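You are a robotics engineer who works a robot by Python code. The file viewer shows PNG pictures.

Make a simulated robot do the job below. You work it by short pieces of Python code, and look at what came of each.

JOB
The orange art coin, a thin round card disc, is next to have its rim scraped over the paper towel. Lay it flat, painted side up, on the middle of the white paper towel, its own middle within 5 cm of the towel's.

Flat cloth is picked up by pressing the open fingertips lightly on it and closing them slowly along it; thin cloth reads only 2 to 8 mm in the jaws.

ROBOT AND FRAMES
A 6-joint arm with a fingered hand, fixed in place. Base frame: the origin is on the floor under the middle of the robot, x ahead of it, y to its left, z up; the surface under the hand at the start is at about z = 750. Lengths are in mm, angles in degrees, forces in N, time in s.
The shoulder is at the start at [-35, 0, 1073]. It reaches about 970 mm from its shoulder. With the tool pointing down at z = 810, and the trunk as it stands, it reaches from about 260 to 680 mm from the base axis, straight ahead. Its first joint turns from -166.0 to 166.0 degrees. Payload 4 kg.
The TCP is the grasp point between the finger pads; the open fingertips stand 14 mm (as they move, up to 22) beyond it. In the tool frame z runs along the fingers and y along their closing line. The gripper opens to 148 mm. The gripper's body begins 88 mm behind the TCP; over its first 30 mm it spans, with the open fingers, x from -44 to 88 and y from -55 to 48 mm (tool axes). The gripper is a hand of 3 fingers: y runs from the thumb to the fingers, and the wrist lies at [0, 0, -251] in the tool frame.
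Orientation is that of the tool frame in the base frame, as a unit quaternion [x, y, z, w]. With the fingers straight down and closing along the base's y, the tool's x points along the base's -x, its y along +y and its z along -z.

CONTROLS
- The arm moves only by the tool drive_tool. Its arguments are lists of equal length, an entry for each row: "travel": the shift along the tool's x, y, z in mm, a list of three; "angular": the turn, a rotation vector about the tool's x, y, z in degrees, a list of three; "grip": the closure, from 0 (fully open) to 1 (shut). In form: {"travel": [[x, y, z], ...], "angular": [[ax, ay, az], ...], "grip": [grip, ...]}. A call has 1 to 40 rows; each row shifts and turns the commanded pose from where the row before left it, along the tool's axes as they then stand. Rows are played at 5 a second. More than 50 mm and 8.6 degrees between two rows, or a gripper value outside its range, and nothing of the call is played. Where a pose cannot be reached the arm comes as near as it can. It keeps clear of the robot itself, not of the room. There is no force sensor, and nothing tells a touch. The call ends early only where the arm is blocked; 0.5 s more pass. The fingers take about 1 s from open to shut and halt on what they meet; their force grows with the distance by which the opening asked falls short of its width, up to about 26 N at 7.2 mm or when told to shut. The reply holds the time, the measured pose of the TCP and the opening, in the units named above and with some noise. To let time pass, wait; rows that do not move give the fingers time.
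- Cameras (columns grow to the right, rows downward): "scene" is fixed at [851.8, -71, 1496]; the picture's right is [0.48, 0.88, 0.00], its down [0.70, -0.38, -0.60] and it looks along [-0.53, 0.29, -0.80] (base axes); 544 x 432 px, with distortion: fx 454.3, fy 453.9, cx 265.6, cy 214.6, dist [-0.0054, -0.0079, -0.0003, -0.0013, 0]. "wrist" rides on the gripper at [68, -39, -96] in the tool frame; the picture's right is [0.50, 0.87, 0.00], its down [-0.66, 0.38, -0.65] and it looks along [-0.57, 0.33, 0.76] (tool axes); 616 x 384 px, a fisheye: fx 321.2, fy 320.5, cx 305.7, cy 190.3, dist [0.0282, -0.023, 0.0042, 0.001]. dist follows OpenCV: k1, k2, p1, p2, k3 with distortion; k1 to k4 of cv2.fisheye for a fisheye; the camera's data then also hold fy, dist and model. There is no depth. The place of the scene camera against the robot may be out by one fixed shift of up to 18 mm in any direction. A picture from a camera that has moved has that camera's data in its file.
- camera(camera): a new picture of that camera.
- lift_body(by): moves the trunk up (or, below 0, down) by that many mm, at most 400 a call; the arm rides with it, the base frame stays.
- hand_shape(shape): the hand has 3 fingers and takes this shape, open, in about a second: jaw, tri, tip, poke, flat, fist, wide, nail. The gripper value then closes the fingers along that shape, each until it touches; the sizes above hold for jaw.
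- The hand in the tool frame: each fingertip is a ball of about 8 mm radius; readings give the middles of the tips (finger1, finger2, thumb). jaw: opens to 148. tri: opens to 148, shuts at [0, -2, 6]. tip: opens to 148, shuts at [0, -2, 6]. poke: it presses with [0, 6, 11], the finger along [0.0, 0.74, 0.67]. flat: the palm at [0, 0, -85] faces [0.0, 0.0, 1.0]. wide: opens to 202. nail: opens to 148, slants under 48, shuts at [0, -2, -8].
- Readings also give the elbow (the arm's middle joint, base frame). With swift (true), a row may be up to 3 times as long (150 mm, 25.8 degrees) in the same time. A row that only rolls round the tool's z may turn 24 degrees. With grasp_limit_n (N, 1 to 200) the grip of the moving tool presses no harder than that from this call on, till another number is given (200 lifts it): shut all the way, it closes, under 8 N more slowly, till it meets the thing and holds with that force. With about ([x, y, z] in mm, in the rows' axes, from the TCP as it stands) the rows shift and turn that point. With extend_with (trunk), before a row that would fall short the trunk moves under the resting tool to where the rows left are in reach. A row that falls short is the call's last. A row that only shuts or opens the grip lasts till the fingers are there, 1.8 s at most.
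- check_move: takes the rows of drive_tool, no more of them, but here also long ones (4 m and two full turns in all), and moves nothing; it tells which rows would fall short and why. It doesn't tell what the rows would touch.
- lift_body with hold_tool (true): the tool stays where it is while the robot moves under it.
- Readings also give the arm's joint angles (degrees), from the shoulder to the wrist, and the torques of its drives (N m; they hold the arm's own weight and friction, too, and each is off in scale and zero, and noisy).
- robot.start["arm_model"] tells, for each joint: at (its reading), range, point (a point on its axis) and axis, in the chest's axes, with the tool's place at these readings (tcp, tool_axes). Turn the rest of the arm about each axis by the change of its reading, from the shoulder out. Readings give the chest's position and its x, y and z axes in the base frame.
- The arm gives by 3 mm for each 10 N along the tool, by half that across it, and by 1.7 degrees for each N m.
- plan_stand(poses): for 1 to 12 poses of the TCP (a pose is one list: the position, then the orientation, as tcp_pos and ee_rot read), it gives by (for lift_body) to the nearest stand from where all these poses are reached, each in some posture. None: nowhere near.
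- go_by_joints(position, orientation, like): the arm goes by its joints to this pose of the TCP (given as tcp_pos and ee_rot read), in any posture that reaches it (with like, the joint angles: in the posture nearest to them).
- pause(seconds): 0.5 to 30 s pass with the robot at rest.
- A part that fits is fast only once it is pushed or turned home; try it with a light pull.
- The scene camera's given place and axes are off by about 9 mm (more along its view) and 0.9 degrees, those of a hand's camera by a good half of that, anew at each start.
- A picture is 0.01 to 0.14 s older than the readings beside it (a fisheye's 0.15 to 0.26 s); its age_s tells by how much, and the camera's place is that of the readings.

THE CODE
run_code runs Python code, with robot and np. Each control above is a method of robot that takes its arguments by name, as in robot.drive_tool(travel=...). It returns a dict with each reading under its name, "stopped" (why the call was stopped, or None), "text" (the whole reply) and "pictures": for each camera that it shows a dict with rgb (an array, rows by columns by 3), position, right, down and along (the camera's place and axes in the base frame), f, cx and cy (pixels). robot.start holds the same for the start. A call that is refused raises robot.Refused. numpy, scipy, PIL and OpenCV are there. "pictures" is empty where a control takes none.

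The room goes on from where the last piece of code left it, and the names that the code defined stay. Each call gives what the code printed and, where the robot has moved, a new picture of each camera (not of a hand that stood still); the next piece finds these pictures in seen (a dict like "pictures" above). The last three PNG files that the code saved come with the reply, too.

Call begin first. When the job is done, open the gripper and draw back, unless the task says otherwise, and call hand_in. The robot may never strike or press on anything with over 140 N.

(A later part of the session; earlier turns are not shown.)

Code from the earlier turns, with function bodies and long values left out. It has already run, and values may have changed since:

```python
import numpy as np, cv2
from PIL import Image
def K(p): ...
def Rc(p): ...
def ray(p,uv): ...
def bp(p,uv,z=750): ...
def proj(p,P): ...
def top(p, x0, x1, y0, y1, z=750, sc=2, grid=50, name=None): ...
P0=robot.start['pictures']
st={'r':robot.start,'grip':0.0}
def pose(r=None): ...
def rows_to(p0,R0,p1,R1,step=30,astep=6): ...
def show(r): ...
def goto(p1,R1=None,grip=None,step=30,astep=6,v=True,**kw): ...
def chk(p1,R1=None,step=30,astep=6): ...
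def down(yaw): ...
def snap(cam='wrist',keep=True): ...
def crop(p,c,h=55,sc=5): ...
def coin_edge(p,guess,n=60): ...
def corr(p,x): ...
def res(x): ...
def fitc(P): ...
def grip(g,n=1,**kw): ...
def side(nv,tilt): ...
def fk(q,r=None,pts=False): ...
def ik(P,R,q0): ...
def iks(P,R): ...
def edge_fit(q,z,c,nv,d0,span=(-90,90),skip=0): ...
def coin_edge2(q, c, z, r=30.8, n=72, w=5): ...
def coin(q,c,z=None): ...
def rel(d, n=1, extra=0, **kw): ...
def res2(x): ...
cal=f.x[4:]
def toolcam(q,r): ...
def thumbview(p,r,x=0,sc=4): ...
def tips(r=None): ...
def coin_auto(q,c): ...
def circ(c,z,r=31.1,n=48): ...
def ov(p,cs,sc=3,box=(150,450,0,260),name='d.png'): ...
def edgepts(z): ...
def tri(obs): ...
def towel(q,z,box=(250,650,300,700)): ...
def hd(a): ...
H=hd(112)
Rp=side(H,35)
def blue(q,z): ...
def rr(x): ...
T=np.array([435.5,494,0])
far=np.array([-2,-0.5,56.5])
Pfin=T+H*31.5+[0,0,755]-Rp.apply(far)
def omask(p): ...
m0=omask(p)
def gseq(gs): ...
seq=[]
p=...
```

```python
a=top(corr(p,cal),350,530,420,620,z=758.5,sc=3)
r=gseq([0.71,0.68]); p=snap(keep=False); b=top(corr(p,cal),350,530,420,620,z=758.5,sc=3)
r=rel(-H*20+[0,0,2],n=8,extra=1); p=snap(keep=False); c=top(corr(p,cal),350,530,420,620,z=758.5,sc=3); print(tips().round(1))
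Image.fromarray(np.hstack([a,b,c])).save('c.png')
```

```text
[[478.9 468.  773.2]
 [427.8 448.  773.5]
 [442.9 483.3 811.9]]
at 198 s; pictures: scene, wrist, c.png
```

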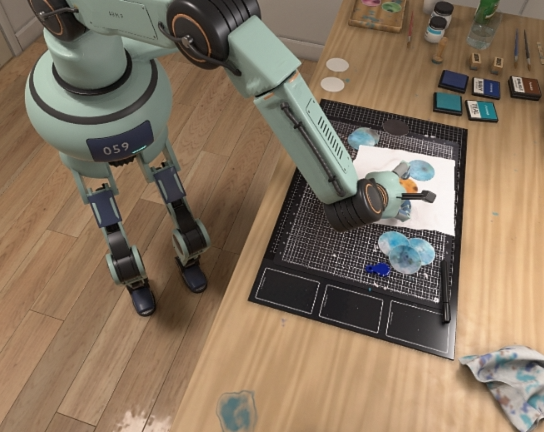

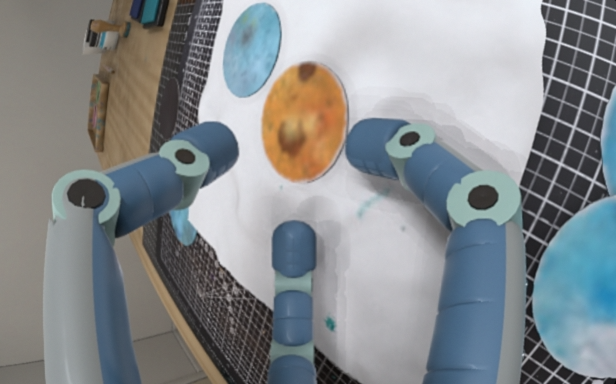

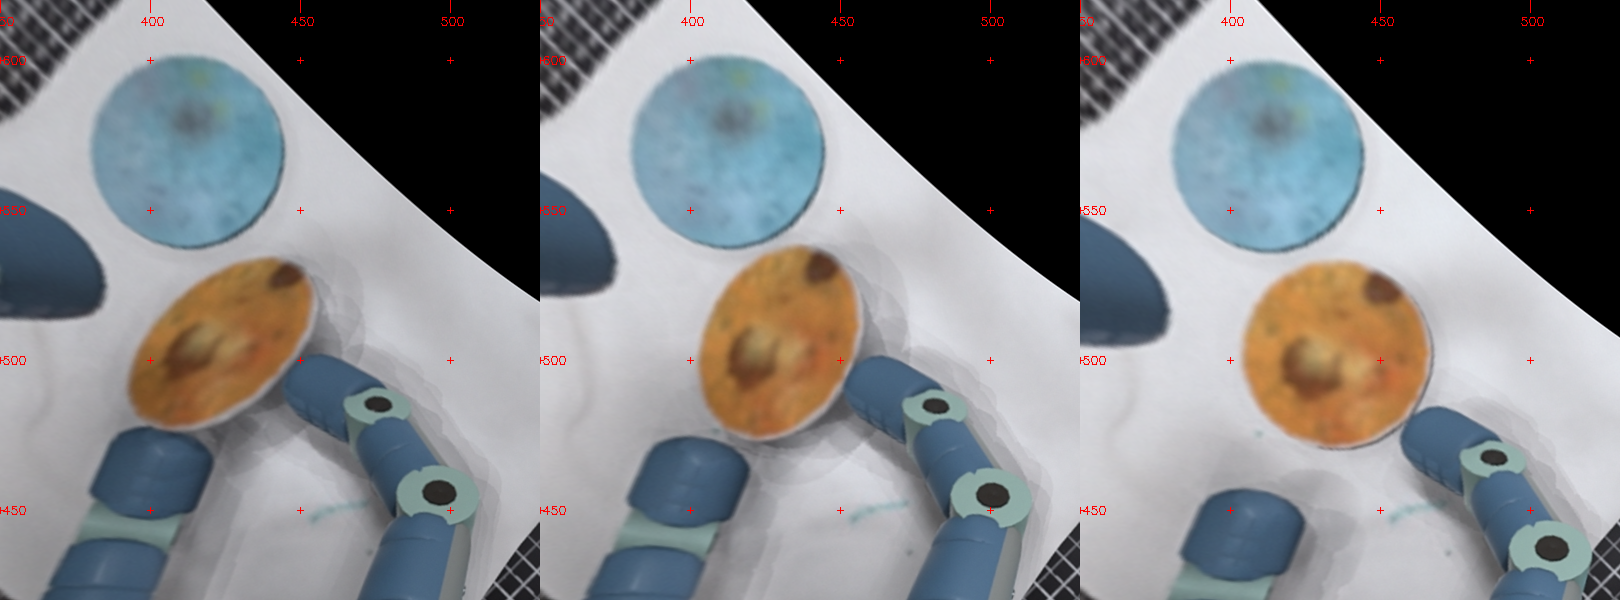

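```python
r=rel(-H*15+[0,0,40],n=6)
r=goto([500,330,930],side(H,45),step=15,astep=3)
r=grip(0,2); st['r']=robot.pause(seconds=2)
pw=snap(keep=False); show(st['r'])
r=goto([540,170,950],side(hd(100),45),step=20,astep=3)
ps=snap('scene'); pw2=snap(keep=False)
def orange(q,z):
    im=top(q,250,650,300,700,z=z,sc=2,grid=0); hsv=cv2.cvtColor(im,cv2.COLOR_RGB2HSV)
    m=((hsv[...,1]>130)&(hsv[...,0]<24)&(hsv[...,2]>120)).astype(np.uint8); m=cv2.morphologyEx(m,cv2.MORPH_CLOSE,np.ones((7,7),np.uint8))
    nl,lab,s_,cen=cv2.connectedComponentsWithStats(m); k=1+np.argmax(s_[1:,4])
    (cx,cy),ab,_=cv2.fitEllipse(cv2.convexHull(np.argwhere(lab==k)[:,::-1].astype(np.int32)))
    return np.array([250+cx/2,700-cy/2]),np.array(ab)/2
o,ab=orange(ps,758); tw,_=towel(ps,758); print('scene: coin',o,ab,'towel',tw,'offset',np.linalg.norm(o-tw),'towel at start',towel(P0['scene'],758)[0])
Image.fromarray(np.hstack([top(P0['scene'],230,680,280,700,z=758,sc=1.7),top(ps,230,680,280,700,z=758,sc=1.7)])).save('c.png')
```

```text
t 202.1 stop None tcp [500.4, 330.0, 929.7] q [0.907, 0.175, -0.075, -0.375] open 47.8 
  tips [[27.6, 15.1, 6.2], [-27.3, 15.7, 6.0], [0.1, -31.2, 6.3]] 
  j [-15.8, 42.7, 0.0, 72.7, 45.6, 69.3, 61.5] tq [-2.64, -22.91, 0.32, -8.26, 0.64, 0.2, 0.01]
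t 205.9 stop None tcp [500.4, 330.1, 929.7] q [0.907, 0.177, -0.075, -0.374] open 147.9 
  tips [[71.7, 40.6, 6.6], [-71.2, 41.2, 5.9], [0.1, -81.9, 5.9]] 
  j [-15.8, 42.7, 0.0, 72.6, 45.6, 69.4, 61.5] tq [-2.85, -22.72, 1.41, -7.72, 0.72, 0.07, -0.02]
t 208.1 stop None tcp [537.8, 169.6, 952.1] q [0.92, 0.081, -0.035, -0.381] open 147.9 
  tips [[71.7, 40.6, 6.6], [-71.2, 41.2, 5.9], [0.1, -81.9, 5.9]] 
  j [0.6, 37.4, 0.0, 78.4, 46.9, 72.4, 57.2] tq [-2.41, -21.87, 1.12, -7.98, 0.63, 0.17, -0.06]
scene: coin [443.27186584 485.67440796] [54.06064606 55.61629486] towel [437.31724935 486.90714565] offset 6.0808798600720655 towel at start [440.76446459 485.00525453]
at 209 s; pictures: scene, wrist, c.png
```

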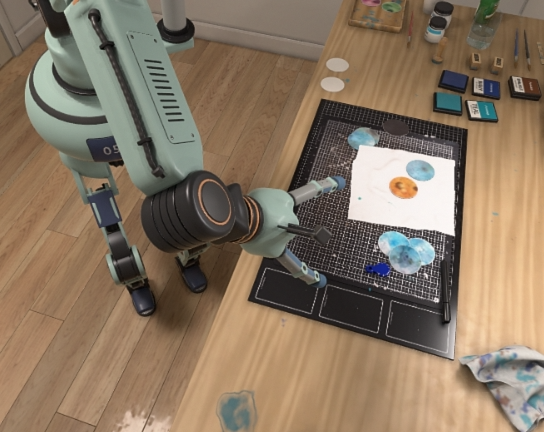

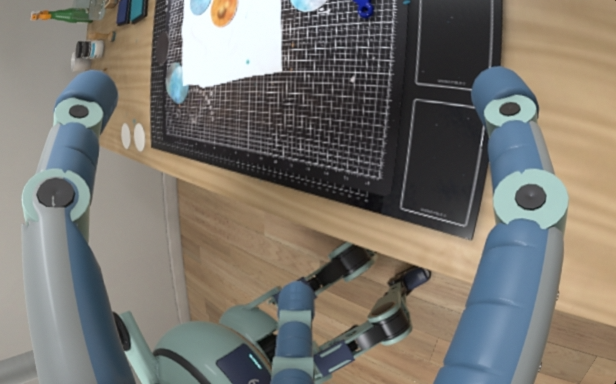

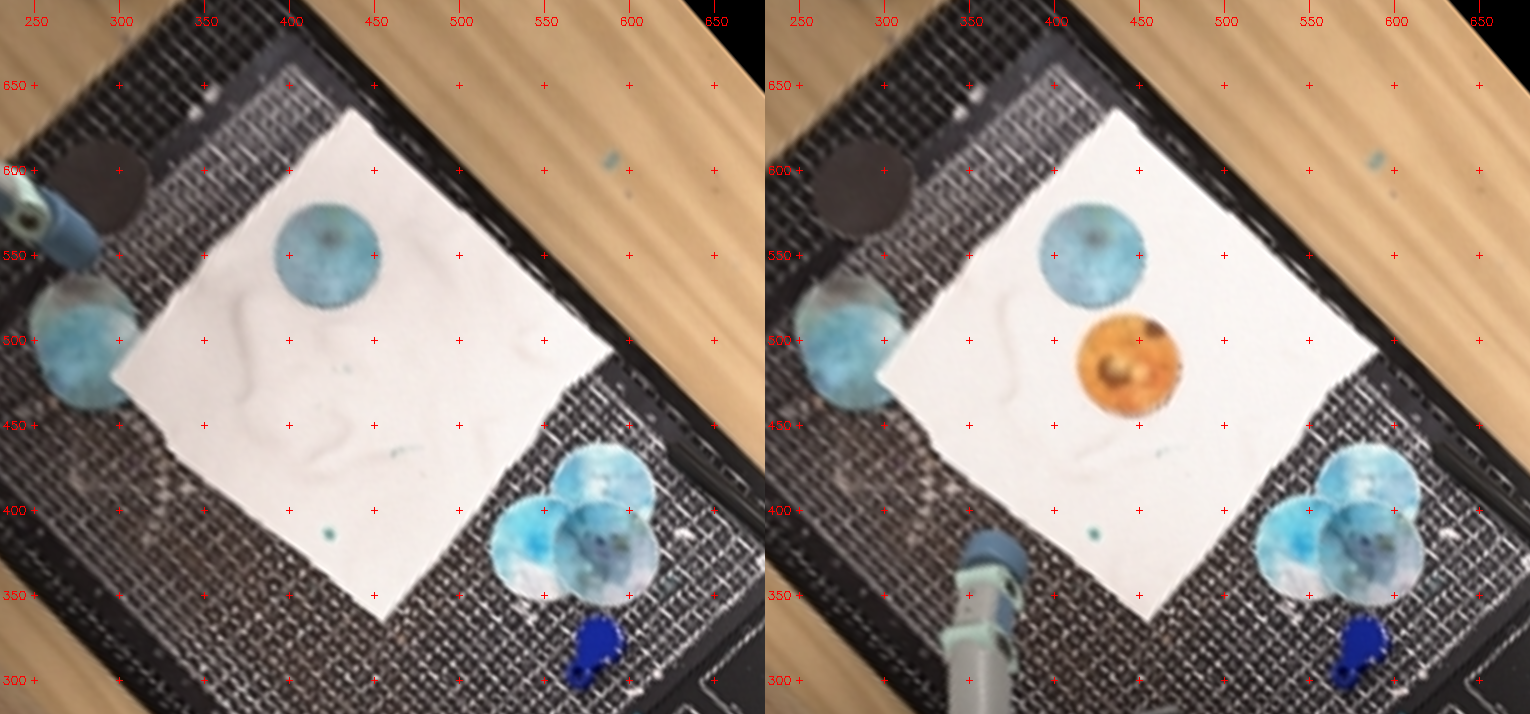

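Request:
hand_in()

```text
Handed in.
```

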